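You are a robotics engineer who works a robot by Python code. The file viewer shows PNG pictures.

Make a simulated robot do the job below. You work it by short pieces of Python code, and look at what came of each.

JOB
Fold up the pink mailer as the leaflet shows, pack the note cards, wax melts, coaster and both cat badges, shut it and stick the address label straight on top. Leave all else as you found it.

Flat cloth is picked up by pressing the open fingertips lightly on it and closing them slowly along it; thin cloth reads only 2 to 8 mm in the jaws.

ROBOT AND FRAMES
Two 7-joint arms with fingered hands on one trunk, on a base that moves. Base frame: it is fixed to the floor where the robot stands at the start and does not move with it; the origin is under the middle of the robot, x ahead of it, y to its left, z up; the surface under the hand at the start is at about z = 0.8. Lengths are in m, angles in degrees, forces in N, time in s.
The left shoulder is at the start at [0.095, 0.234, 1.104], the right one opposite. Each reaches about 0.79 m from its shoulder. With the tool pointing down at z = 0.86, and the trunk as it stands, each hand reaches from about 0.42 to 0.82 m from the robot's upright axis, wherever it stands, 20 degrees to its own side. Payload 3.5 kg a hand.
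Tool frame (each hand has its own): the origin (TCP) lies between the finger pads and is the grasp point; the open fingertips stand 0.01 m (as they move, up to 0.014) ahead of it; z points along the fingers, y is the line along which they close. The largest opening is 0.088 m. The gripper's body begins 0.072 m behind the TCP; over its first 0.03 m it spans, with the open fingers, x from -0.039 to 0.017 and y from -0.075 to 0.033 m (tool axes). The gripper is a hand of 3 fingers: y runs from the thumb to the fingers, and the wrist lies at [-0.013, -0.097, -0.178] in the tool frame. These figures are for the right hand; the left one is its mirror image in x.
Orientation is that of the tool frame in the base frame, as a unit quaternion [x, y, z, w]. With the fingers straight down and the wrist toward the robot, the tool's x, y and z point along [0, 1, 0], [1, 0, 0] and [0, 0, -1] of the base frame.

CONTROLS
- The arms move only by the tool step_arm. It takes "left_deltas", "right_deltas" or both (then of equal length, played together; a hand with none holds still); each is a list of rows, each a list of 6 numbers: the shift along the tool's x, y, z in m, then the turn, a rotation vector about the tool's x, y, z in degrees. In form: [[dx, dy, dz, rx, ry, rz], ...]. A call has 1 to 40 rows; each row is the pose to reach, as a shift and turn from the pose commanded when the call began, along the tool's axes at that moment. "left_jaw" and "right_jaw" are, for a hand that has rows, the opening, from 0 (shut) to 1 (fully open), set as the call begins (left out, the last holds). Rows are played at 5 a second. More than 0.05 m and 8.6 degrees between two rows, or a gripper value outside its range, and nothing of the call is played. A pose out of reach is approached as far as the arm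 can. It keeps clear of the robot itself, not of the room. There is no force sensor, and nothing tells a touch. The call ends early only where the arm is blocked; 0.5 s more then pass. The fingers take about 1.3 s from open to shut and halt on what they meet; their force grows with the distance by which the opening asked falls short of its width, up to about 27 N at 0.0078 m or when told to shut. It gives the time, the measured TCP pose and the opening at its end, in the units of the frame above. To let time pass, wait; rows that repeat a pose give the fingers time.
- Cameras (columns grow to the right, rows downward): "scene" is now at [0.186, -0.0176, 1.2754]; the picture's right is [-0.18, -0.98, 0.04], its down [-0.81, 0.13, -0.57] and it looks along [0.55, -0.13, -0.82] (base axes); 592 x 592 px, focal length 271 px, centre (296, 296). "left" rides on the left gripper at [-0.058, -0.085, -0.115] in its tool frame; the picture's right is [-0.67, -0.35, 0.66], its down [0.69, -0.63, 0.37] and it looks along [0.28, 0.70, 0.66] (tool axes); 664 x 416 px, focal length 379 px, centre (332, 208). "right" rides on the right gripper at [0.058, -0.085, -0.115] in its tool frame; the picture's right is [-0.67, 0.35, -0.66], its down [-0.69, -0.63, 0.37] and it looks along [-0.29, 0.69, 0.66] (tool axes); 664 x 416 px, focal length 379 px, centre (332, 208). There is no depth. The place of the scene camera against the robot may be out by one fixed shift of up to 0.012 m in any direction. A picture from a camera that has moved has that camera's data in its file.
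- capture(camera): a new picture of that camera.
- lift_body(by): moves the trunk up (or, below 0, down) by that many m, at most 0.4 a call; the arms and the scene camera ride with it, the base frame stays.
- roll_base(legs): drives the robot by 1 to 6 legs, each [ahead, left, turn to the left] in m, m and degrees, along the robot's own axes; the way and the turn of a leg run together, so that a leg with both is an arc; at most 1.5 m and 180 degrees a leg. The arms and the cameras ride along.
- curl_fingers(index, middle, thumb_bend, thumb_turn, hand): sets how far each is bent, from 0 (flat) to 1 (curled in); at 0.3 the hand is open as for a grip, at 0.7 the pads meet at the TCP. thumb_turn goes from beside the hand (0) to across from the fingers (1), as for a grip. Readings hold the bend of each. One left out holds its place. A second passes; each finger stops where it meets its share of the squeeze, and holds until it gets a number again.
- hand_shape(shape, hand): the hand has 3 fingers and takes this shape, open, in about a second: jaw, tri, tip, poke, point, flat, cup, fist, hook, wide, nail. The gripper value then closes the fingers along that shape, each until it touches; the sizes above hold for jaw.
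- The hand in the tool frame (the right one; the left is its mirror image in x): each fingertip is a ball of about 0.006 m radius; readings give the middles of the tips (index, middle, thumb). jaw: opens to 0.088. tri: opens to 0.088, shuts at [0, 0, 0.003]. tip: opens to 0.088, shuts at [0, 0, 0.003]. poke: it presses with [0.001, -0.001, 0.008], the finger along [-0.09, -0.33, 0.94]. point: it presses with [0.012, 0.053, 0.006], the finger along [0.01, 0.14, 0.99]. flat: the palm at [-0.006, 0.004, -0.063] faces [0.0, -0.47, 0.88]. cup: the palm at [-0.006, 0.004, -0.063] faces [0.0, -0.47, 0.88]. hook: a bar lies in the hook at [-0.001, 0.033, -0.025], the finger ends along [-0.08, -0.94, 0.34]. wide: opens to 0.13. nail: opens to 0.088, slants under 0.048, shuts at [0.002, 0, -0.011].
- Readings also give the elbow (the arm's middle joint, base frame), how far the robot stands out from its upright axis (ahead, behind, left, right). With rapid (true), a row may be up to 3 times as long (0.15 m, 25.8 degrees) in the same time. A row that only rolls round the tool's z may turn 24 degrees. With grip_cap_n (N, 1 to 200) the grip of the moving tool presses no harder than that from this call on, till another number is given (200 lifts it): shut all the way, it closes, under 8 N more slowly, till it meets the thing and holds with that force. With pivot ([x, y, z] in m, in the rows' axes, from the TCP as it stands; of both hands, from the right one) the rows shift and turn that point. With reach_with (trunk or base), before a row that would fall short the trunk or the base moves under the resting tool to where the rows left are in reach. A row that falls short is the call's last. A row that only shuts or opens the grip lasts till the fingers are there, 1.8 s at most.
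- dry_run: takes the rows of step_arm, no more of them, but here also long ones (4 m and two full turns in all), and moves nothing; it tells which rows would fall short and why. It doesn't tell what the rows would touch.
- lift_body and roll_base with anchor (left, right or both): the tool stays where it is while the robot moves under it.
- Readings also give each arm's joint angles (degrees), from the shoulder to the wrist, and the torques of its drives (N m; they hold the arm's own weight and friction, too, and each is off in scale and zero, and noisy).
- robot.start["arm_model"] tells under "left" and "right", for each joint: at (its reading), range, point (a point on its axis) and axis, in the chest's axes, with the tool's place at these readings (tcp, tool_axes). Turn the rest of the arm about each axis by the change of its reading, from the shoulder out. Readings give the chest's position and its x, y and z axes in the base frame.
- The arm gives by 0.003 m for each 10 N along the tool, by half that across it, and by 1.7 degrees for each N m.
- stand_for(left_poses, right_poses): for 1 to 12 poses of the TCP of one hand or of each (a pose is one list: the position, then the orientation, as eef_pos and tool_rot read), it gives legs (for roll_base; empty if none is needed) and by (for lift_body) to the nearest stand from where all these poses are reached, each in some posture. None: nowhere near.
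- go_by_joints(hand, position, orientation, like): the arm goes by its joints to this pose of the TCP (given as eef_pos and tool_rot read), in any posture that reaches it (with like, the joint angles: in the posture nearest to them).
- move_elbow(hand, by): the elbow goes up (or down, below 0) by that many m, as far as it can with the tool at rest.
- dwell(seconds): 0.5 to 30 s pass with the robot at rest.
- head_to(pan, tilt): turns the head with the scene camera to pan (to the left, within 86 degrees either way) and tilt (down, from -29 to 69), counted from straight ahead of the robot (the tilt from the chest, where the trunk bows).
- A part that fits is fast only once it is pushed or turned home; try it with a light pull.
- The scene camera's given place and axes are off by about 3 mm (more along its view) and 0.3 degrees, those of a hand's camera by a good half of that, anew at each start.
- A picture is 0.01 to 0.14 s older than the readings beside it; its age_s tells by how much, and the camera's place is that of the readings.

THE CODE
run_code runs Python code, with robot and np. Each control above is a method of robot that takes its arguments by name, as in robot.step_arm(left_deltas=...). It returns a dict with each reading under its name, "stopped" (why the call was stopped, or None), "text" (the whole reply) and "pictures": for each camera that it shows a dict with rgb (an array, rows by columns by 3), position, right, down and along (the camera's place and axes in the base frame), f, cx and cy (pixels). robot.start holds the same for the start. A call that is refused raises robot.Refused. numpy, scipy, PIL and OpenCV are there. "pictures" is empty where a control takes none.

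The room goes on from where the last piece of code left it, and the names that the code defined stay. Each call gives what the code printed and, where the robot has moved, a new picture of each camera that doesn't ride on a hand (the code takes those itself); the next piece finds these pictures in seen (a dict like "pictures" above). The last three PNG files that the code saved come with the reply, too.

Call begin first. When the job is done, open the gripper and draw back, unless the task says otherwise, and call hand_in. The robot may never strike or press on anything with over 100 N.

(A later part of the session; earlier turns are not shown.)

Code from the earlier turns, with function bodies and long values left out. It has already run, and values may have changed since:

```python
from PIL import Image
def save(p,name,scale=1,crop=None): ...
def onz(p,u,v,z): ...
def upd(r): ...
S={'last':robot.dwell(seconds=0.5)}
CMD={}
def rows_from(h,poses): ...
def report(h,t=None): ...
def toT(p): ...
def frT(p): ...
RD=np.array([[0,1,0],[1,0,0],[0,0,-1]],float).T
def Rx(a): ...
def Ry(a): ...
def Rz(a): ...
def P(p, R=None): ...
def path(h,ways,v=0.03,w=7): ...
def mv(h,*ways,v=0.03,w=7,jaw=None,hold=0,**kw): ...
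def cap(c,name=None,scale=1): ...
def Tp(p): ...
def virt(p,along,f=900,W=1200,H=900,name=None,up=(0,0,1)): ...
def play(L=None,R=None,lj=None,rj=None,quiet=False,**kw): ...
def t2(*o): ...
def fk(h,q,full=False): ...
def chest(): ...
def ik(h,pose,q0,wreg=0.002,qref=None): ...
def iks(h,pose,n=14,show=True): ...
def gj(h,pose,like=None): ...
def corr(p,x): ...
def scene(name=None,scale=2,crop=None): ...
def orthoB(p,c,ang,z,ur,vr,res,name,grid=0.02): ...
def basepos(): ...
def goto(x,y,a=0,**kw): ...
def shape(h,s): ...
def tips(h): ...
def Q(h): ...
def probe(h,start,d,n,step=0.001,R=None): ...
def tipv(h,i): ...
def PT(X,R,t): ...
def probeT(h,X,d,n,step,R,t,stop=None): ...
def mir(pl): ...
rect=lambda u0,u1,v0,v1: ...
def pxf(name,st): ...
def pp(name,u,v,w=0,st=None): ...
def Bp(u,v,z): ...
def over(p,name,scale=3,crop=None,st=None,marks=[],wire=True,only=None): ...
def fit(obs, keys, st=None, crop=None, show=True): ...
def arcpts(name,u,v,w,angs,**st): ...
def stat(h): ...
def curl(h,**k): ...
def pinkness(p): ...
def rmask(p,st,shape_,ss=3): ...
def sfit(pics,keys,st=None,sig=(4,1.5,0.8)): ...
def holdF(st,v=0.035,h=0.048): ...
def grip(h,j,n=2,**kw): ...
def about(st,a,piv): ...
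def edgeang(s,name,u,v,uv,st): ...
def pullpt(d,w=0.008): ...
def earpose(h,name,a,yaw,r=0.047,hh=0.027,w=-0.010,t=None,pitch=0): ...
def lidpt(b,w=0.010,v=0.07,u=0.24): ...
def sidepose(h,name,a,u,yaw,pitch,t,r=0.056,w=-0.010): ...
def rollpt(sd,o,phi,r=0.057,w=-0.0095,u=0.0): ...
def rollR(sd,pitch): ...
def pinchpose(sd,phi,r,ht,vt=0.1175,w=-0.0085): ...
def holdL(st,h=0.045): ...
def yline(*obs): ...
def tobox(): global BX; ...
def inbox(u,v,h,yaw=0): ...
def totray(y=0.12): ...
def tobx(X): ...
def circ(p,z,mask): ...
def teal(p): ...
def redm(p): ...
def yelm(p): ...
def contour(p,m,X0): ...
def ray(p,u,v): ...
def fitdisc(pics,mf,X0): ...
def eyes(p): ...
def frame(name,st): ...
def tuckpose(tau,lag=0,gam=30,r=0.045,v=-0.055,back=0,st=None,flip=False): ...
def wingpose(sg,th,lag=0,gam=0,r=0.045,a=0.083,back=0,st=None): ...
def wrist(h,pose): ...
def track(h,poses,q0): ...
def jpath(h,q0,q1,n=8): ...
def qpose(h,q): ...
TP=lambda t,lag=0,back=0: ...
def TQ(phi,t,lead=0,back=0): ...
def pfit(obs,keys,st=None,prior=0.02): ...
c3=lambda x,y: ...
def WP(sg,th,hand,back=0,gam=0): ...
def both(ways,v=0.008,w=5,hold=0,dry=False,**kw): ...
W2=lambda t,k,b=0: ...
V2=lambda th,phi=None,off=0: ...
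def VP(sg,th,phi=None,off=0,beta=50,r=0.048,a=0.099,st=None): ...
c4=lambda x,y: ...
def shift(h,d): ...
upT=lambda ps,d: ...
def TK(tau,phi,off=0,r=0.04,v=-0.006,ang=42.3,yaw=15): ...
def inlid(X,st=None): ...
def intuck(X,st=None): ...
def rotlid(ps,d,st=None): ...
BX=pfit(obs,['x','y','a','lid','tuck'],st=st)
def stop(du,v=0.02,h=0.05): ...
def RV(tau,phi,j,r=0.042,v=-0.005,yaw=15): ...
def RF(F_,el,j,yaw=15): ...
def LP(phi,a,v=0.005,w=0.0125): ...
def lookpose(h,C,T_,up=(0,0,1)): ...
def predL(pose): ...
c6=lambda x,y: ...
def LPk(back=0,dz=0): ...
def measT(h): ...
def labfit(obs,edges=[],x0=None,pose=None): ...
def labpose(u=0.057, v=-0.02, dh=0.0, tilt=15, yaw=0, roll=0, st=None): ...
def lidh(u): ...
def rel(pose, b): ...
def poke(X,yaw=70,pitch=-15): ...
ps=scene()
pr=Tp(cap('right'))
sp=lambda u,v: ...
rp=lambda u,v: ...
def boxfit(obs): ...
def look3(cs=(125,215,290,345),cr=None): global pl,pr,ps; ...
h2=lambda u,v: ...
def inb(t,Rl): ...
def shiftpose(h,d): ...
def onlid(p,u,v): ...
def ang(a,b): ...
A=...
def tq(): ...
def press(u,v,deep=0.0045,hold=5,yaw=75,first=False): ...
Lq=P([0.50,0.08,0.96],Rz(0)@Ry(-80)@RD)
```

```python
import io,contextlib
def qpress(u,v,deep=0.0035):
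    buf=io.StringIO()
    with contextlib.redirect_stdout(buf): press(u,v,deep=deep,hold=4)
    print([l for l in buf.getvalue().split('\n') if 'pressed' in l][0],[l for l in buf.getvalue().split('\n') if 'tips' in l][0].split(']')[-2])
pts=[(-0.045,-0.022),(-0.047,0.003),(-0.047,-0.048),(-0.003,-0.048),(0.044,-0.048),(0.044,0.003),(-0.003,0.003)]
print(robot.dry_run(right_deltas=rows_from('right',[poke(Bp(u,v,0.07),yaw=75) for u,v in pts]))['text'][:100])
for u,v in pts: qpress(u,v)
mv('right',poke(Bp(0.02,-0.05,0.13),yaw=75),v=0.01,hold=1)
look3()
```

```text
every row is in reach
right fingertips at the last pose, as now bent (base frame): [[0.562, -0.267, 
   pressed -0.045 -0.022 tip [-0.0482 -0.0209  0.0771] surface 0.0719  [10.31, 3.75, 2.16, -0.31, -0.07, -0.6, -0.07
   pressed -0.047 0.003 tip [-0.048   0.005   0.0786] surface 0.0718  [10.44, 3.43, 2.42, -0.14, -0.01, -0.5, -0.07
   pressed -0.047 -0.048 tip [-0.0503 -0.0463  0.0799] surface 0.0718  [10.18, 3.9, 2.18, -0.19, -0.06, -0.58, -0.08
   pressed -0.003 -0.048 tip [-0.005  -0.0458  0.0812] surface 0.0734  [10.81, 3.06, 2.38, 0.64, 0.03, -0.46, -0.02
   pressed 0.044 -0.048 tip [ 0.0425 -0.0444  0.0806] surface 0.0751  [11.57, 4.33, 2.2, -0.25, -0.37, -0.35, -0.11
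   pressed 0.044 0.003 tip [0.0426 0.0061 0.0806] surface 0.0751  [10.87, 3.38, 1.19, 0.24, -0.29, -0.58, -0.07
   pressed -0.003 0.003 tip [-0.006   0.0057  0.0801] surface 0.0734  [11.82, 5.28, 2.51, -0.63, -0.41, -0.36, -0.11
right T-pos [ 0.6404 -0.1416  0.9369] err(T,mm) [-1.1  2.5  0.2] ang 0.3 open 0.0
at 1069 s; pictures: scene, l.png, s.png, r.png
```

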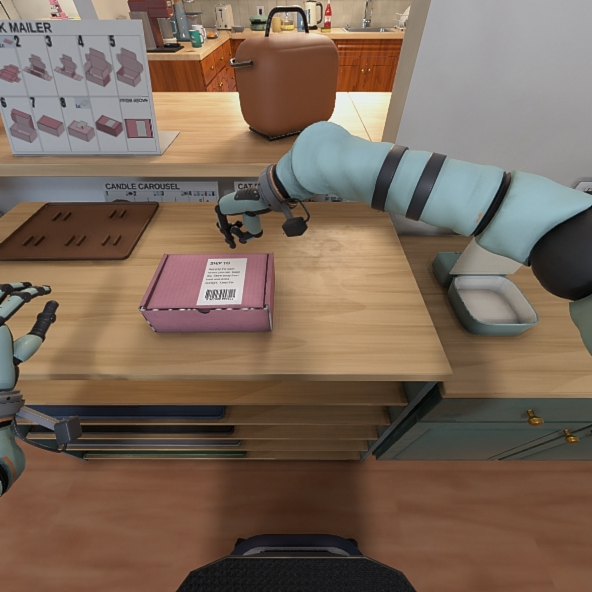

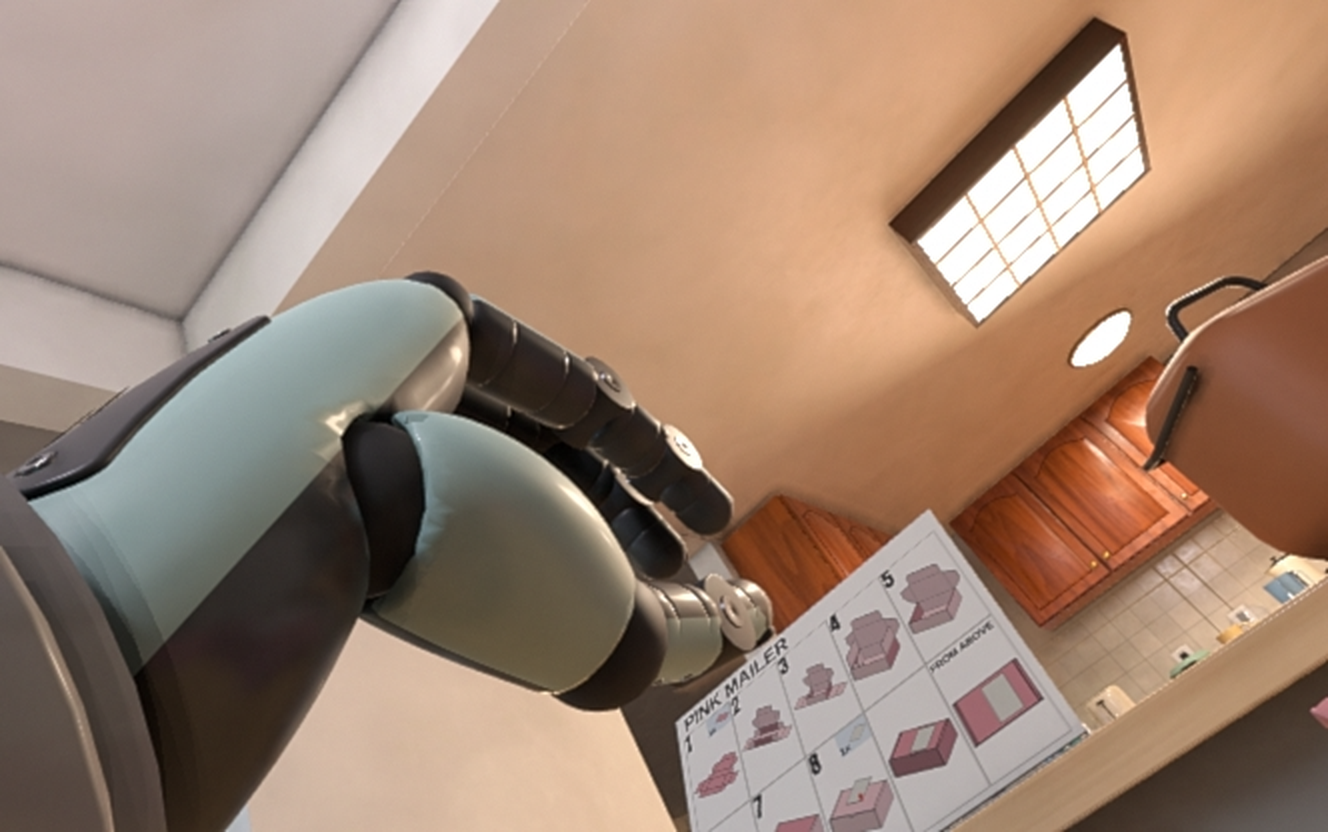

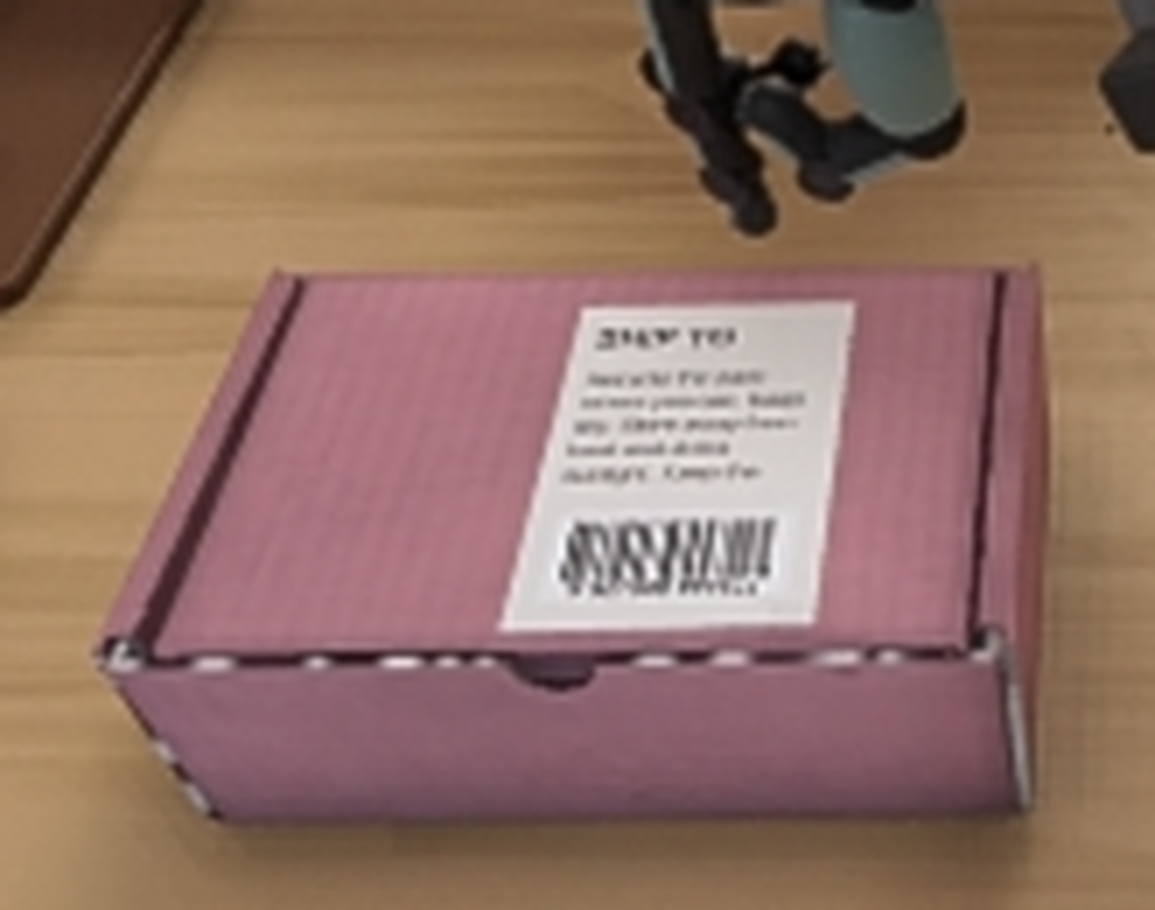

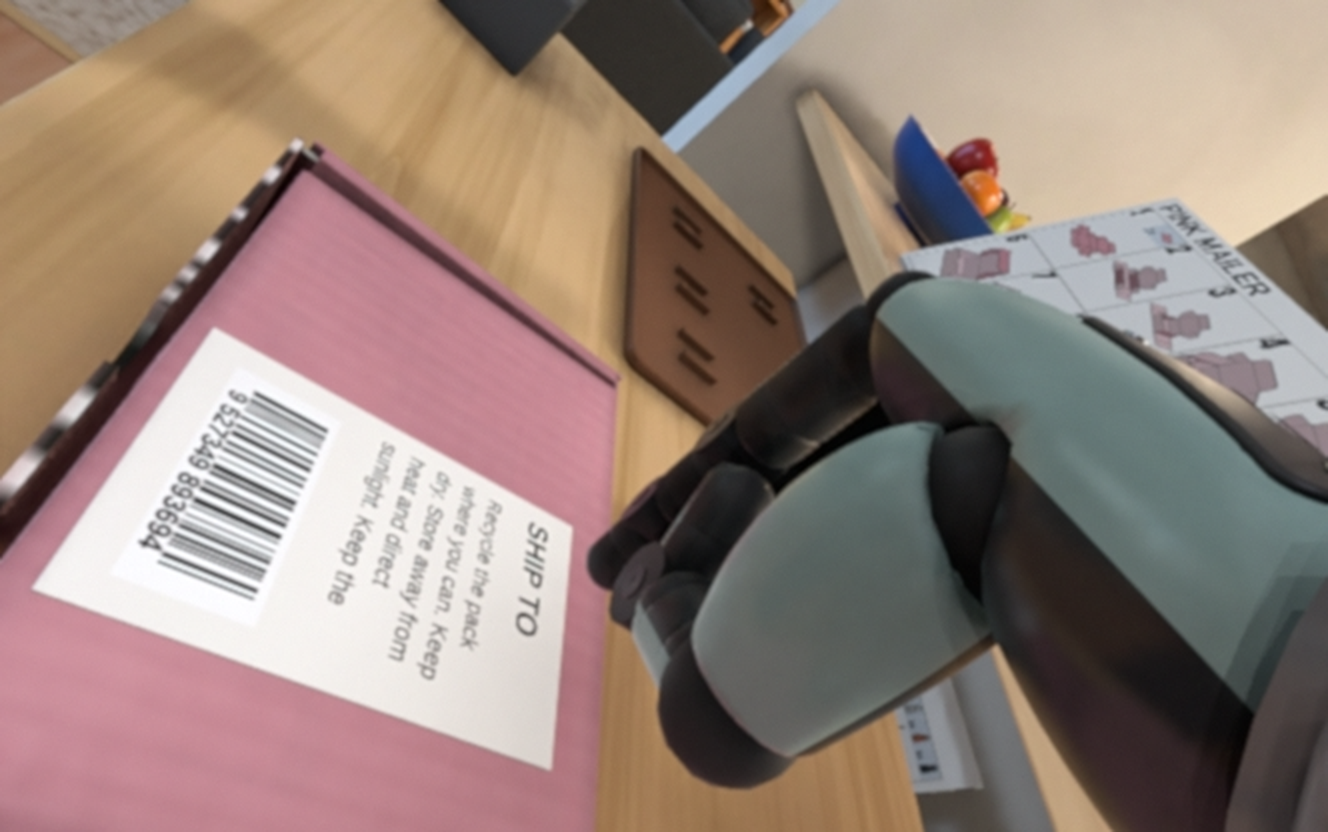

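```python
pr0=pr; pose0=CMD['right']
s=lidh(0)
mv('right',poke(Bp(-0.005,-0.022,s+0.008),yaw=75),v=0.012,hold=1)
mv('right',poke(Bp(-0.005,-0.022,s-0.001),yaw=75),v=0.002,hold=2); stat('right')
mv('right',poke(Bp(0.003,-0.022,s-0.001),yaw=75),v=0.001,hold=2); stat('right')
mv('right',poke(Bp(0.003,-0.022,s+0.01),yaw=75),v=0.004)
mv('right',pose0,v=0.01,hold=2)
pr=Tp(cap('right'))
def boxview(p,name,res=0.00025):
    us=np.arange(0.09,-0.09,-res); vs=np.arange(0.125,-0.125,-res)
    U,V=np.meshgrid(us,vs,indexing='ij'); H=lidh(U)
    X=Bp(0,0,0)+np.stack([U,V,H],-1)@Rz(BX['a']).T
    d=X-p['position']; z=d@p['along']
    mx=(p['cx']+p['f']*(d@p['right'])/z-0.5).astype(np.float32); my=(p['cy']+p['f']*(d@p['down'])/z-0.5).astype(np.float32)
    import cv2
    im=cv2.remap(p['rgb'],mx,my,cv2.INTER_CUBIC)
    if name: Image.fromarray(im).save(name)
    return im
a_=boxview(pr0,None); b_=boxview(pr,None)
Image.fromarray(np.vstack([a_,b_])).save('r.png')
ps=scene('s.png',7,(125,215,290,345))
```

```text
right T-pos [ 0.613  -0.1141  0.8896] err(T,mm) [-3.3  2.2  1.4] ang 0.3 open 0.0
right T-pos [ 0.6148 -0.1148  0.8833] err(T,mm) [-1.5  1.5  4.1] ang 0.3 open 0.0
right T-pos [ 0.6148 -0.1148  0.8833] err(T,mm) [-1.5  1.5  4.1] ang 0.3 open 0.0
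   tips  [[0.6137, -0.1121, 0.8805], [0.6197, -0.1297, 0.9208], [0.6069, -0.1237, 0.9166]] [0.71, 0.93, 1.0, 1.0] [13.19, 4.54, 5.19, -0.55, 0.03, 0.26, -0.06]
right T-pos [ 0.6232 -0.1141  0.8819] err(T,mm) [-1.   2.2  2.7] ang 0.3 open 0.0
right T-pos [ 0.6232 -0.1141  0.8819] err(T,mm) [-1.   2.2  2.7] ang 0.3 open 0.0
   tips  [[0.6188, -0.1213, 0.8807], [0.6282, -0.1289, 0.9194], [0.6153, -0.1244, 0.9143]] [0.75, 0.93, 1.0, 1.0] [13.63, 4.58, 4.63, -0.47, 0.0, 0.22, -0.04]
right T-pos [ 0.6236 -0.1139  0.891 ] err(T,mm) [-0.7  2.4  0.8] ang 0.3 open 0.0
right T-pos [ 0.6415 -0.1421  0.9389] err(T,mm) [-0.   2.   2.2] ang 0.3 open 0.0
at 1078 s; pictures: scene, r.png, s.png
```

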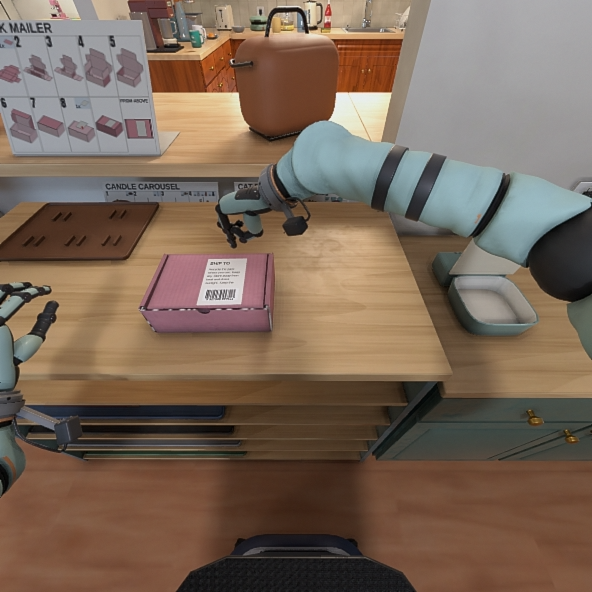

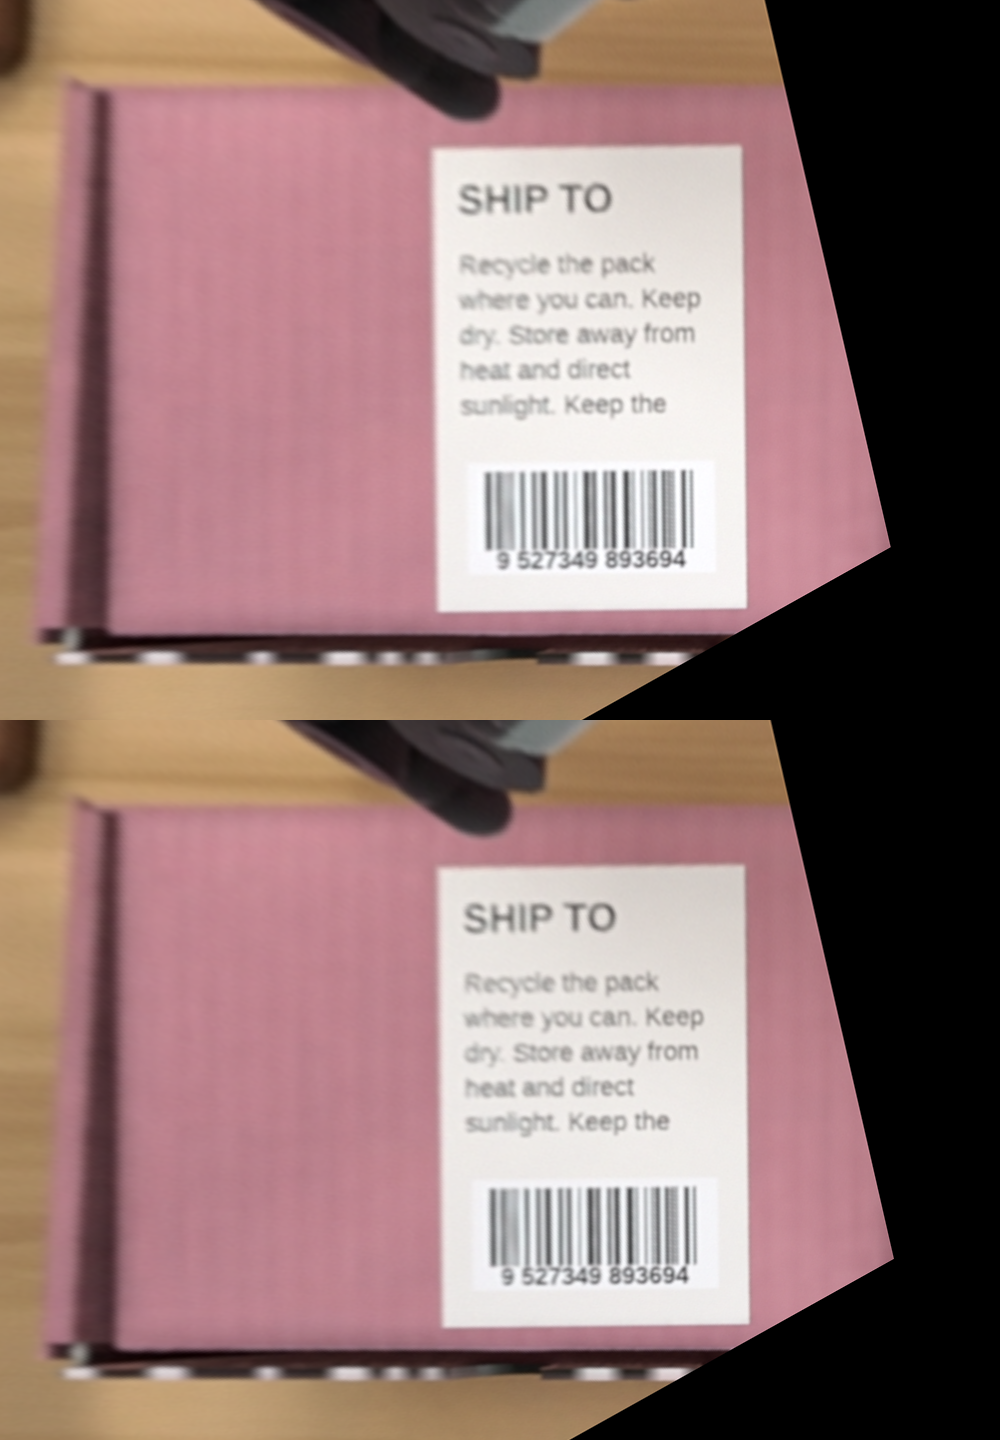

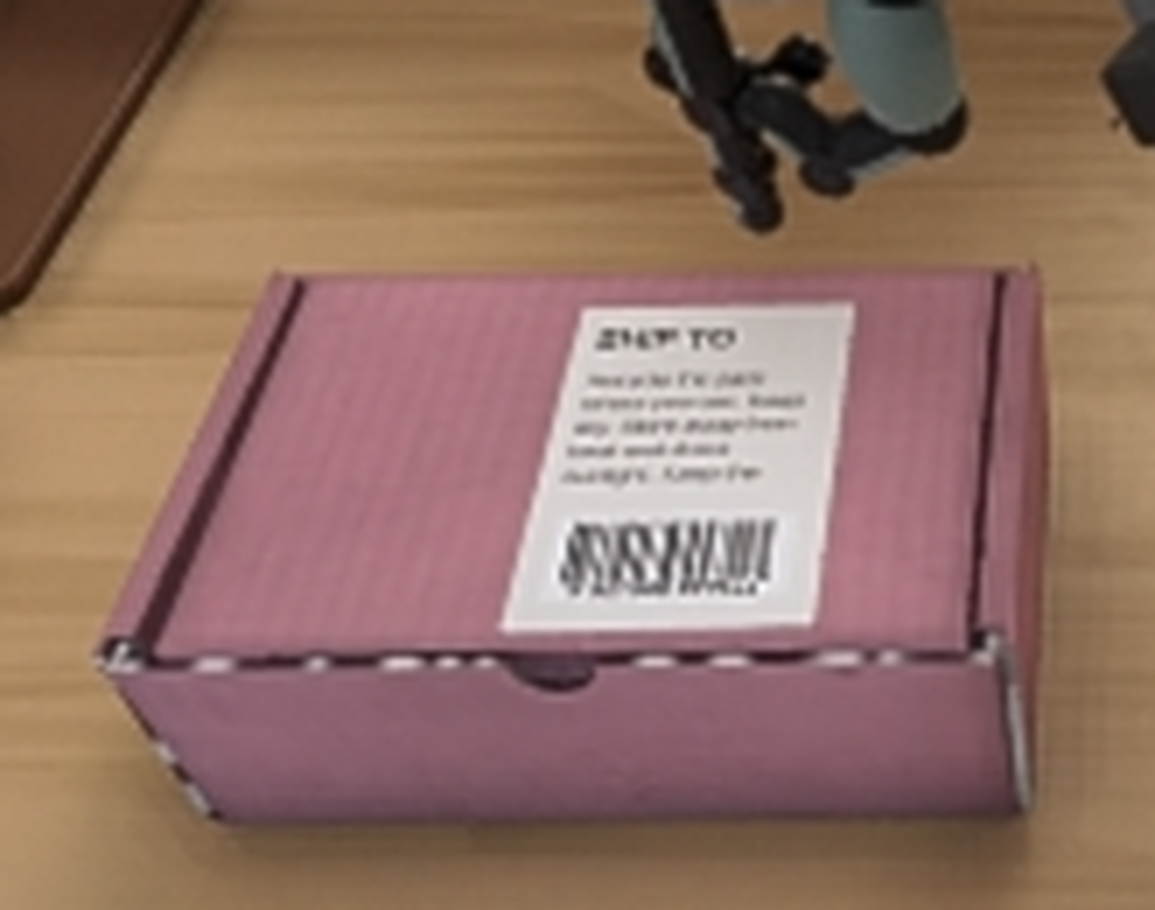

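```python
pk=lambda u,h:PT(Bp(u,-0.022,h),Rz(BX['a']+75)@Ry(-40)@RD,np.array([0.0025,0.0,0.003]))
print(robot.dry_run(right_deltas=rows_from('right',[pk(-0.005,0.11),pk(-0.005,0.078),pk(0.005,0.078)]))['text'][:100])
mv('right',pk(-0.005,0.105),v=0.01,w=4,hold=1)
mv('right',pk(-0.005,0.086),v=0.005,hold=2); stat('right')
for hh in (0.082,0.080,0.078):
    mv('right',pk(-0.005,hh),v=0.002,hold=2); print(tobx(tips('right')[0])); stat('right')
ps=scene('s.png',7,(125,215,290,345))
pr=Tp(cap('right','r.png',2))
```

```text
every row is in reach
right fingertips at the last pose, as now bent (base frame): [[0.564, -0.294, 
right T-pos [ 0.6163 -0.1152  0.9078] err(T,mm) [-1.1  2.3  1.8] ang 0.5 open 0.0
right T-pos [ 0.6174 -0.116   0.888 ] err(T,mm) [-0.1  1.5  1. ] ang 0.6 open 0.0
right T-pos [ 0.6174 -0.116   0.888 ] err(T,mm) [-0.1  1.5  1. ] ang 0.6 open 0.0
   tips  [[0.6154, -0.1148, 0.8867], [0.6189, -0.1448, 0.9165], [0.6066, -0.1373, 0.9134]] [0.71, 0.93, 1.0, 1.0] [13.52, 3.49, 5.49, 1.29, 0.12, 0.48, 0.04]
right T-pos [ 0.6167 -0.1156  0.8833] err(T,mm) [-0.8  1.9  0.3] ang 0.6 open 0.0
[-0.0058 -0.0214  0.0833]
right T-pos [ 0.6167 -0.1156  0.8833] err(T,mm) [-0.8  1.9  0.3] ang 0.6 open 0.0
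   tips  [[0.6147, -0.1144, 0.882], [0.6182, -0.1444, 0.9118], [0.6058, -0.1369, 0.9087]] [0.71, 0.93, 1.0, 1.0] [13.66, 4.45, 5.34, 1.72, 0.11, 0.49, 0.06]
right T-pos [ 0.6167 -0.1162  0.8823] err(T,mm) [-0.7  1.3  1.3] ang 0.6 open 0.0
[-0.0058 -0.022   0.0823]
right T-pos [ 0.6167 -0.1162  0.8823] err(T,mm) [-0.7  1.3  1.3] ang 0.6 open 0.0
   tips  [[0.6148, -0.115, 0.881], [0.6183, -0.1451, 0.9108], [0.6059, -0.1375, 0.9077]] [0.71, 0.93, 1.0, 1.0] [13.5, 3.76, 5.27, 1.46, 0.15, 0.5, 0.03]
right T-pos [ 0.6181 -0.1165  0.8813] err(T,mm) [0.6 1.  2.3] ang 0.6 open 0.0
[-0.0044 -0.0223  0.0813]
right T-pos [ 0.6181 -0.1165  0.8813] err(T,mm) [0.6 1.  2.3] ang 0.6 open 0.0
   tips  [[0.6161, -0.1154, 0.88], [0.6196, -0.1454, 0.9098], [0.6073, -0.1378, 0.9067]] [0.71, 0.93, 1.0, 1.0] [13.12, 4.12, 5.19, 1.46, 0.12, 0.38, -0.01]
at 1084 s; pictures: scene, s.png, r.png
```

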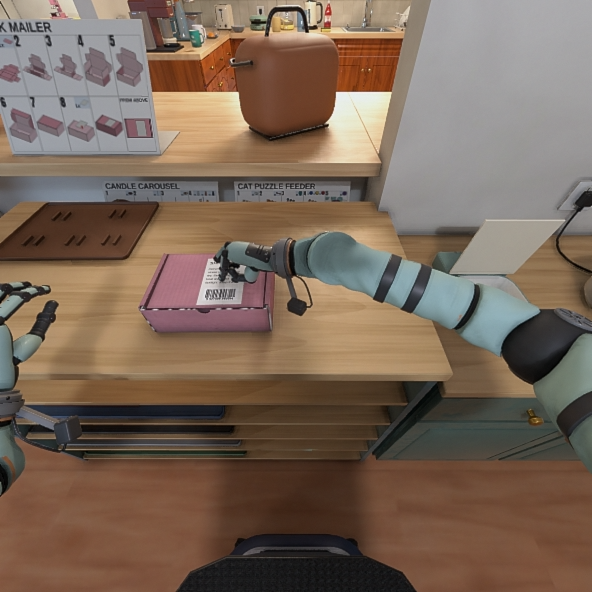

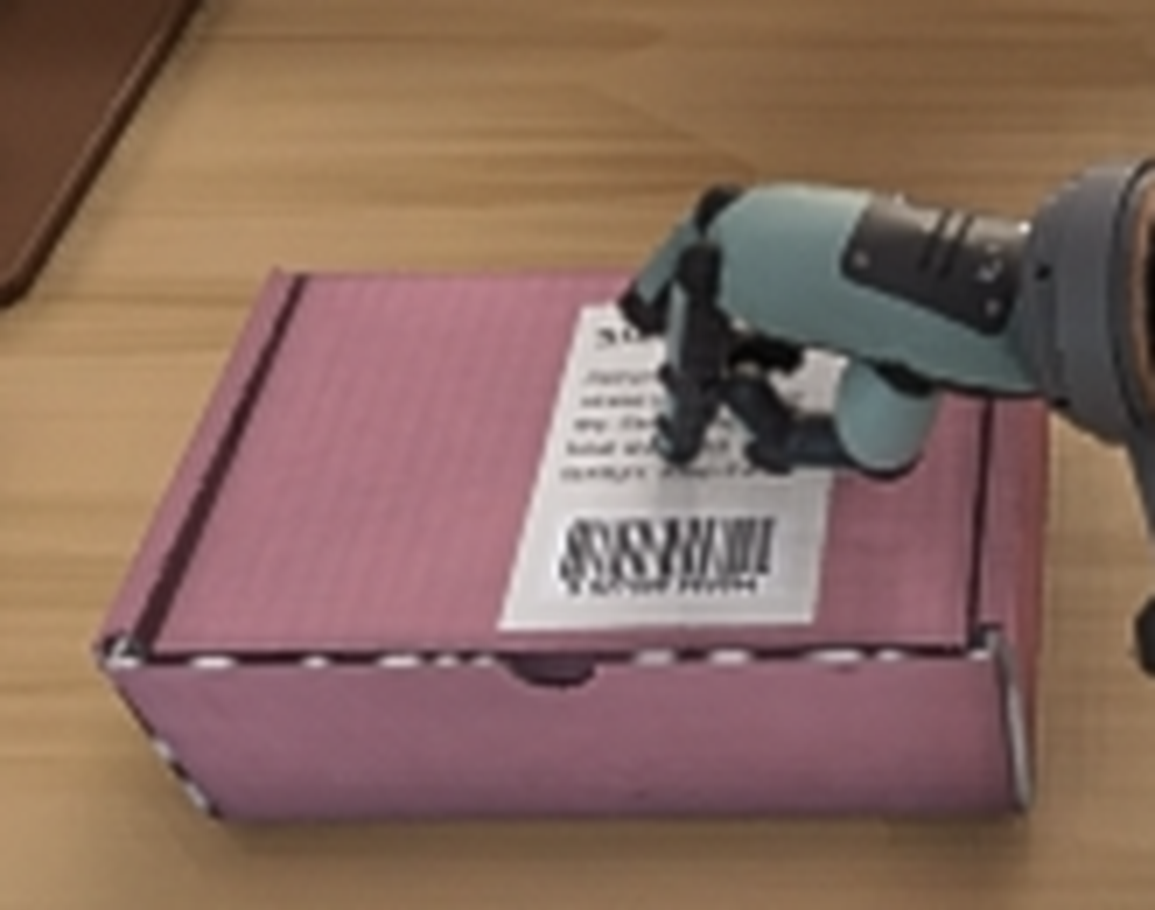

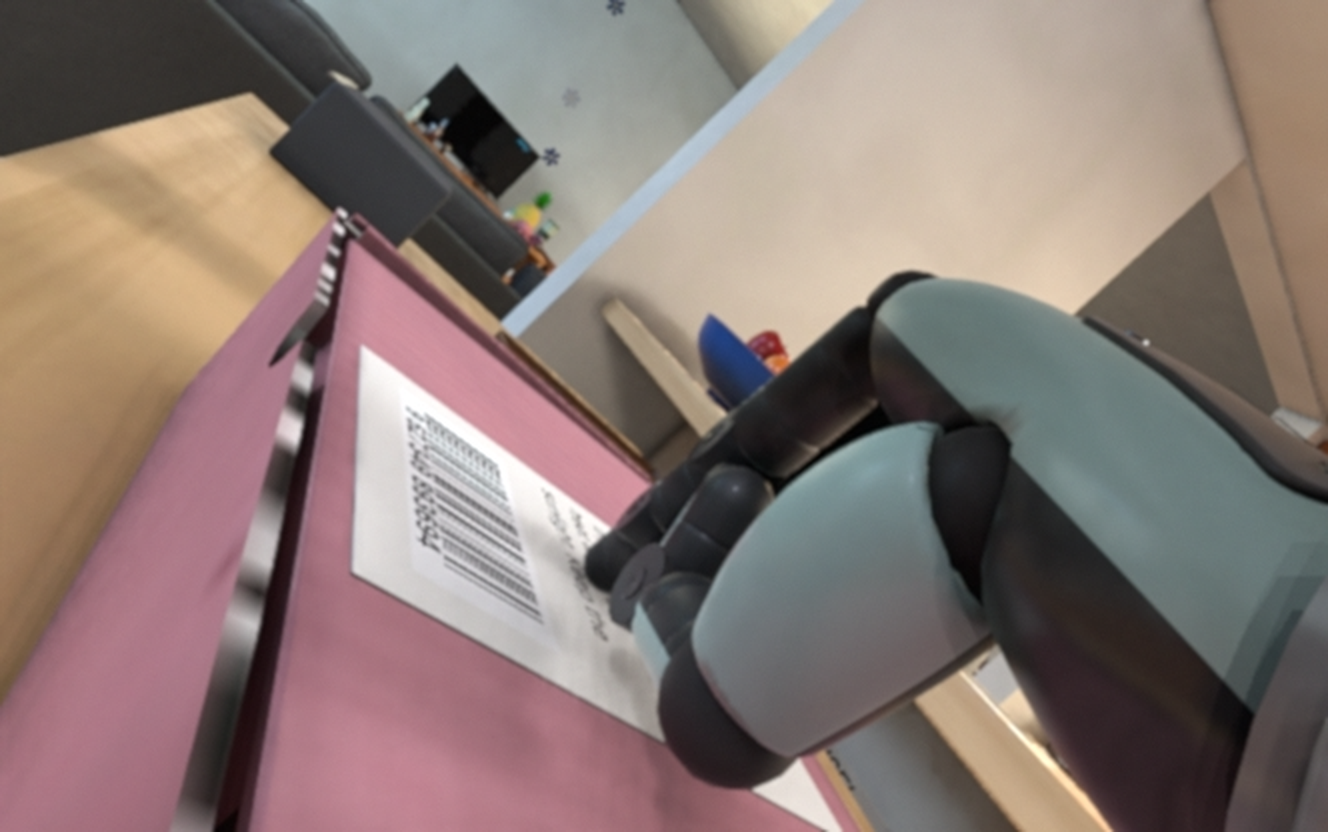

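```python
mv('right',pk(-0.005,0.0755),v=0.0015,hold=2); stat('right')
mv('right',pk(0.002,0.0755),v=0.001,hold=2); stat('right'); print(tobx(tips('right')[0]))
mv('right',pk(0.002,0.10),v=0.005)
mv('right',pose0,v=0.01,w=4,hold=2)
pr=Tp(cap('right'))
b_=boxview(pr,None)
Image.fromarray(np.vstack([a_,b_])).save('r.png')
ps=scene('s.png',7,(125,215,290,345))
```

```text
right T-pos [ 0.6173 -0.1167  0.8798] err(T,mm) [-0.2  0.9  3.3] ang 0.5 open 0.0
right T-pos [ 0.6173 -0.1167  0.8798] err(T,mm) [-0.2  0.9  3.3] ang 0.5 open 0.0
   tips  [[0.6164, -0.1138, 0.8779], [0.6188, -0.1456, 0.9083], [0.6065, -0.138, 0.9052]] [0.7, 0.93, 1.0, 1.0] [12.57, 3.63, 4.25, 0.75, 0.0, 0.06, -0.03]
right T-pos [ 0.6244 -0.116   0.8807] err(T,mm) [-0.   1.4  4.2] ang 0.6 open 0.0
right T-pos [ 0.6244 -0.116   0.8807] err(T,mm) [-0.   1.4  4.2] ang 0.6 open 0.0
   tips  [[0.6226, -0.115, 0.8787], [0.626, -0.1449, 0.9092], [0.6136, -0.1374, 0.906]] [0.71, 0.93, 1.0, 1.0] [11.98, 5.12, 3.97, 0.63, -0.18, 0.16, -0.09]
[ 0.0021 -0.022   0.08  ]
right T-pos [ 0.624  -0.1161  0.9045] err(T,mm) [-0.4  1.4  3.5] ang 0.5 open 0.0
right T-pos [ 0.6399 -0.1422  0.9381] err(T,mm) [-1.6  1.9  1.4] ang 0.3 open 0.0
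at 1090 s; pictures: scene, r.png, s.png
```

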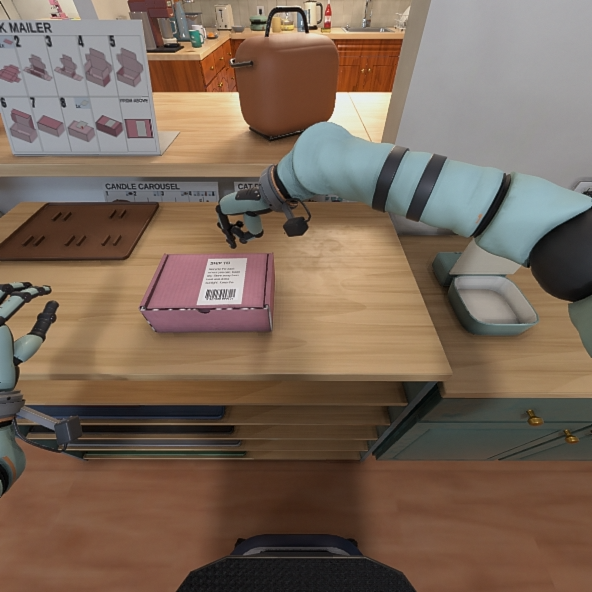

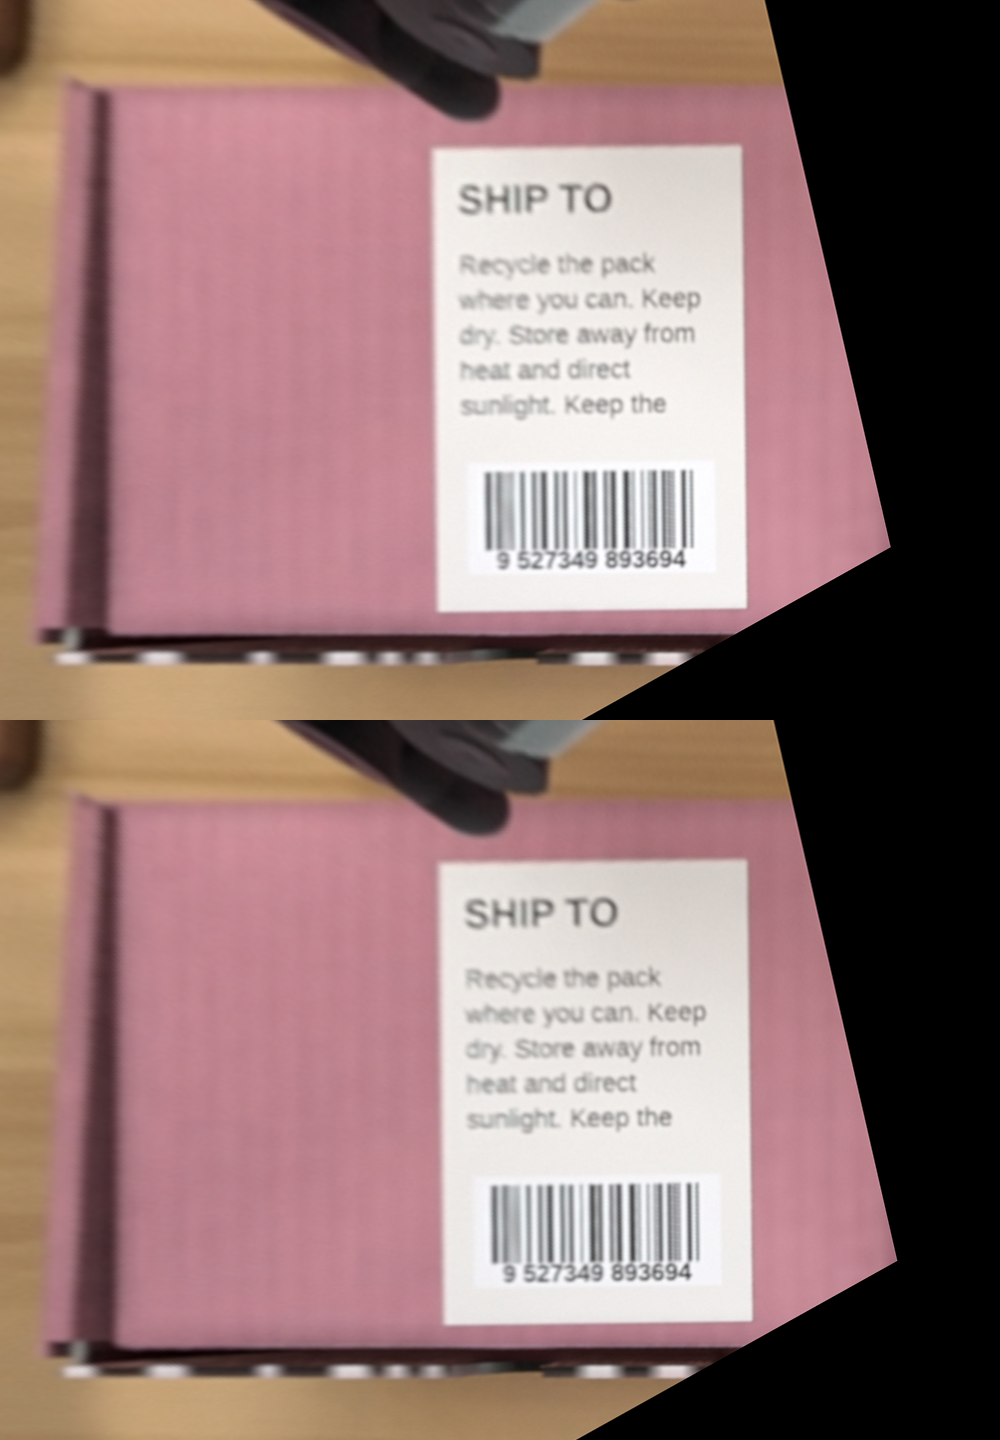

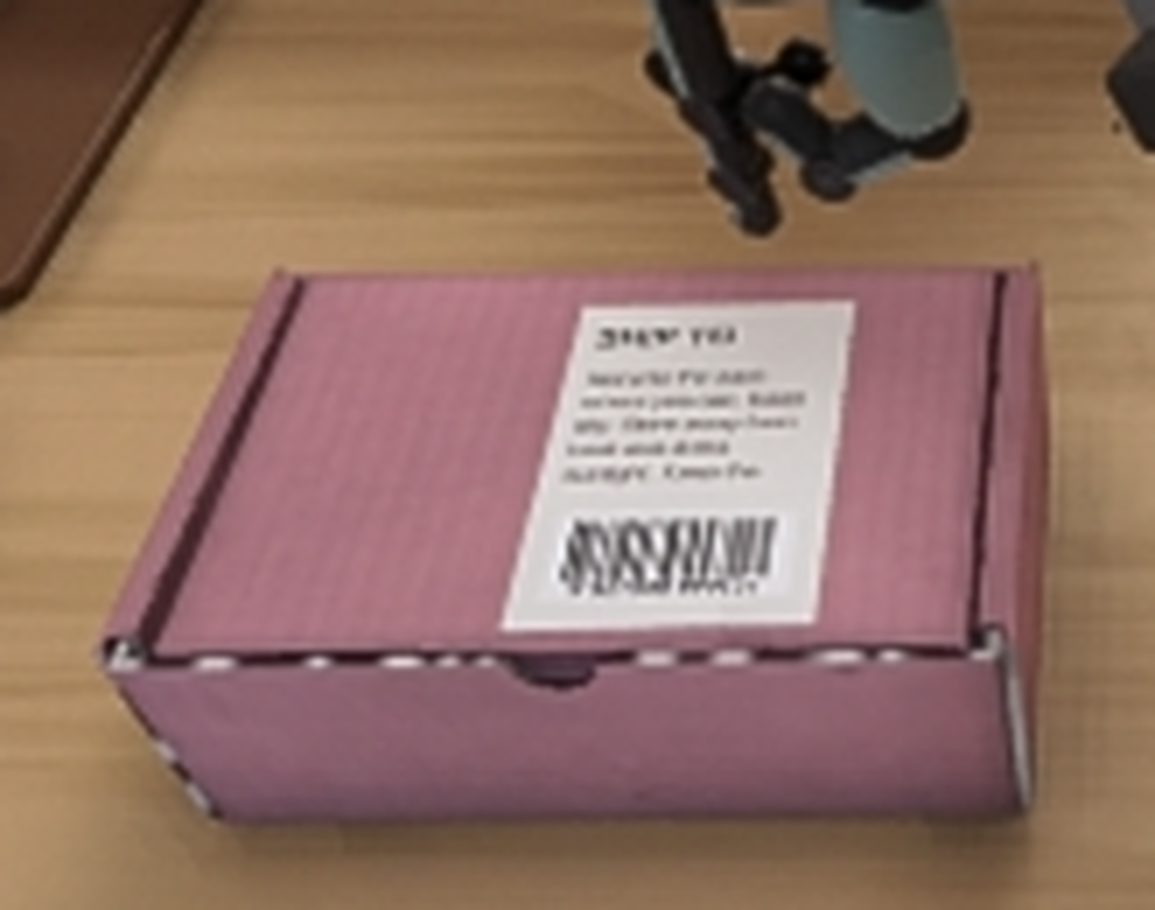

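```python
press(-0.001,-0.022,deep=0.0065,hold=14)
mv('right',poke(Bp(0.0,-0.03,0.14),yaw=75),v=0.012)
Rk=P([0.42,-0.45,1.02],Rz(55)@Ry(-10)@RD)
Lk=P([0.43,0.10,1.0],Rz(0)@Ry(-75)@RD)
both([(Lk,Rk)],dry=True)
both([(Lk,Rk)],v=0.025,w=4)
shape('right','jaw')
grip('right',1,3); grip('left',1,5,grip_cap_n=200)
upd(robot.dwell(seconds=3))
ps=scene('s.png',2)
print(list(robot.start['pictures'].keys()))
save(robot.start['pictures']['scene'],'start.png',2)
```

```text
right T-pos [ 0.6197 -0.1149  0.8894] err(T,mm) [-0.5  1.4  1.2] ang 0.2 open 0.0
right T-pos [ 0.6205 -0.1154  0.8824] err(T,mm) [0.2 0.9 1.7] ang 0.4 open 0.0
right T-pos [ 0.6196 -0.1147  0.8812] err(T,mm) [-0.6  1.6  7.5] ang 0.6 open 0.0
   pressed -0.001 -0.022 tip [-0.0023 -0.0186  0.0793] surface 0.0735
right T-pos [ 0.6196 -0.1147  0.8812] err(T,mm) [-0.6  1.6  7.5] ang 0.6 open 0.0
   tips  [[0.6182, -0.1116, 0.878], [0.6246, -0.13, 0.9185], [0.6119, -0.1239, 0.9139]] [0.71, 0.93, 1.0, 1.0] [8.27, 2.3, -0.33, 0.48, -0.2, -1.2, -0.08]
right T-pos [ 0.6188 -0.1141  0.8903] err(T,mm) [-1.4  2.2  2.1] ang 0.3 open 0.0
right T-pos [ 0.6214 -0.1234  0.9483] err(T,mm) [0.1 0.9 1.6] ang 0.3 open 0.0
left hand would fall short: row 1 (row 1: joint 1, 4 at its end (1 is at the shoulder); short by 0.041 m and 3.0 degrees; the last pose is in reach with the trunk moved by 0.05 m; with reach_with the robot looks for a place from which the rows are in reach)
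left fingertips at the last pose, as now bent (base frame): [[0.444, -0.037, 1.01], [0.448, -0.023, 1.009], [0.438, -0.03, 0.986]]
right fingertips at the last pose, as now bent (base frame): [[0.268, -0.551, 1.019], [0.266, -0.565, 1.061], [0.259, -0.554, 1.056]]
NOTE: ['left hand out of reach, approached as far as the arm can: row 9 (row 9: joint 1, 4 at its end (1 is at the shoulder); short by 0.005 m and 0.0 degrees)']
left T-pos [0.465  0.0912 0.9776] err(T,mm) [ 35.   -8.8 -22.4] ang 2.8 open 0.0126
right T-pos [ 0.5103 -0.3059  0.9882] err(T,mm) [ 90.3 144.1 -31.8] ang 9.4 open 0.0
Traceback (most recent call last):
  File "code206", line 6, in <module>
    both([(Lk,Rk)],v=0.025,w=4)
    ~~~~^^^^^^^^^^^^^^^^^^^^^^^
  File "code143", line 9, in both
    return play(L=L,R=R,**kw)
  File "code11", line 25, in play
    raise RuntimeError('move ended short: %s %s'%(r['stopped'],big))
RuntimeError: move ended short: None ['left', 'right']
at 1103 s; pictures: scene
```

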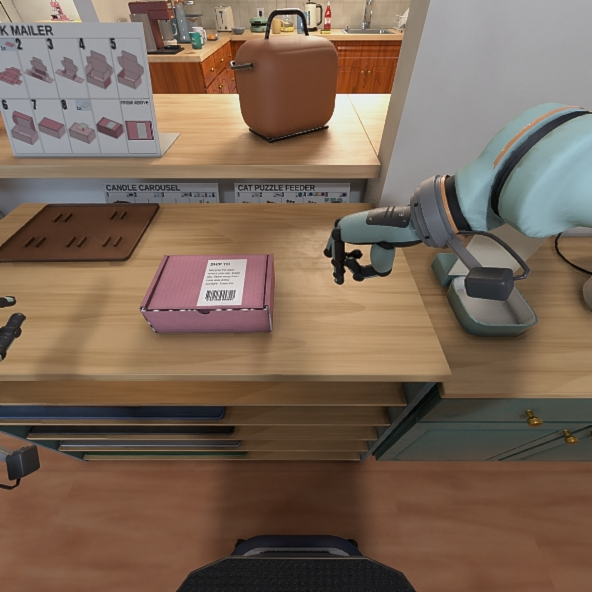

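```python
print(robot.dry_run(right_deltas=rows_from('right',[Rk]))['text'][:100])
mv('right',Rk,v=0.025,w=4)
shape('right','jaw')
grip('right',1,3); grip('left',1,5,grip_cap_n=200)
goto(-0.10,-0.25,0)
goto(-0.10,-0.05,0)
upd(robot.dwell(seconds=3))
ps=scene('s.png',2)
save(robot.start['pictures']['scene'],'start.png',2)
save(ps,'z.png',7,(240,190,390,300))
```

```text
every row is in reach
right fingertips at the last pose, as now bent (base frame): [[0.265, -0.551, 
right T-pos [ 0.4169 -0.4496  1.0223] err(T,mm) [-3.1  0.4  2.3] ang 0.5 open 0.0
right opening 0.0812 [[0.0051, 0.0489, 0.0015], [-0.0086, 0.0498, 0.0023], [-0.0002, -0.0513, 0.0007]]
left opening 0.0822 [[-0.0054, 0.0464, 0.0033], [0.0102, 0.0504, 0.0046], [0.0004, -0.05, 0.0004]]
base [-0.0938 -0.2508 -0.6   ] None
base [-0.1043 -0.0428 -0.1   ] None
at 1120 s; pictures: scene, s.png, start.png, z.png
```

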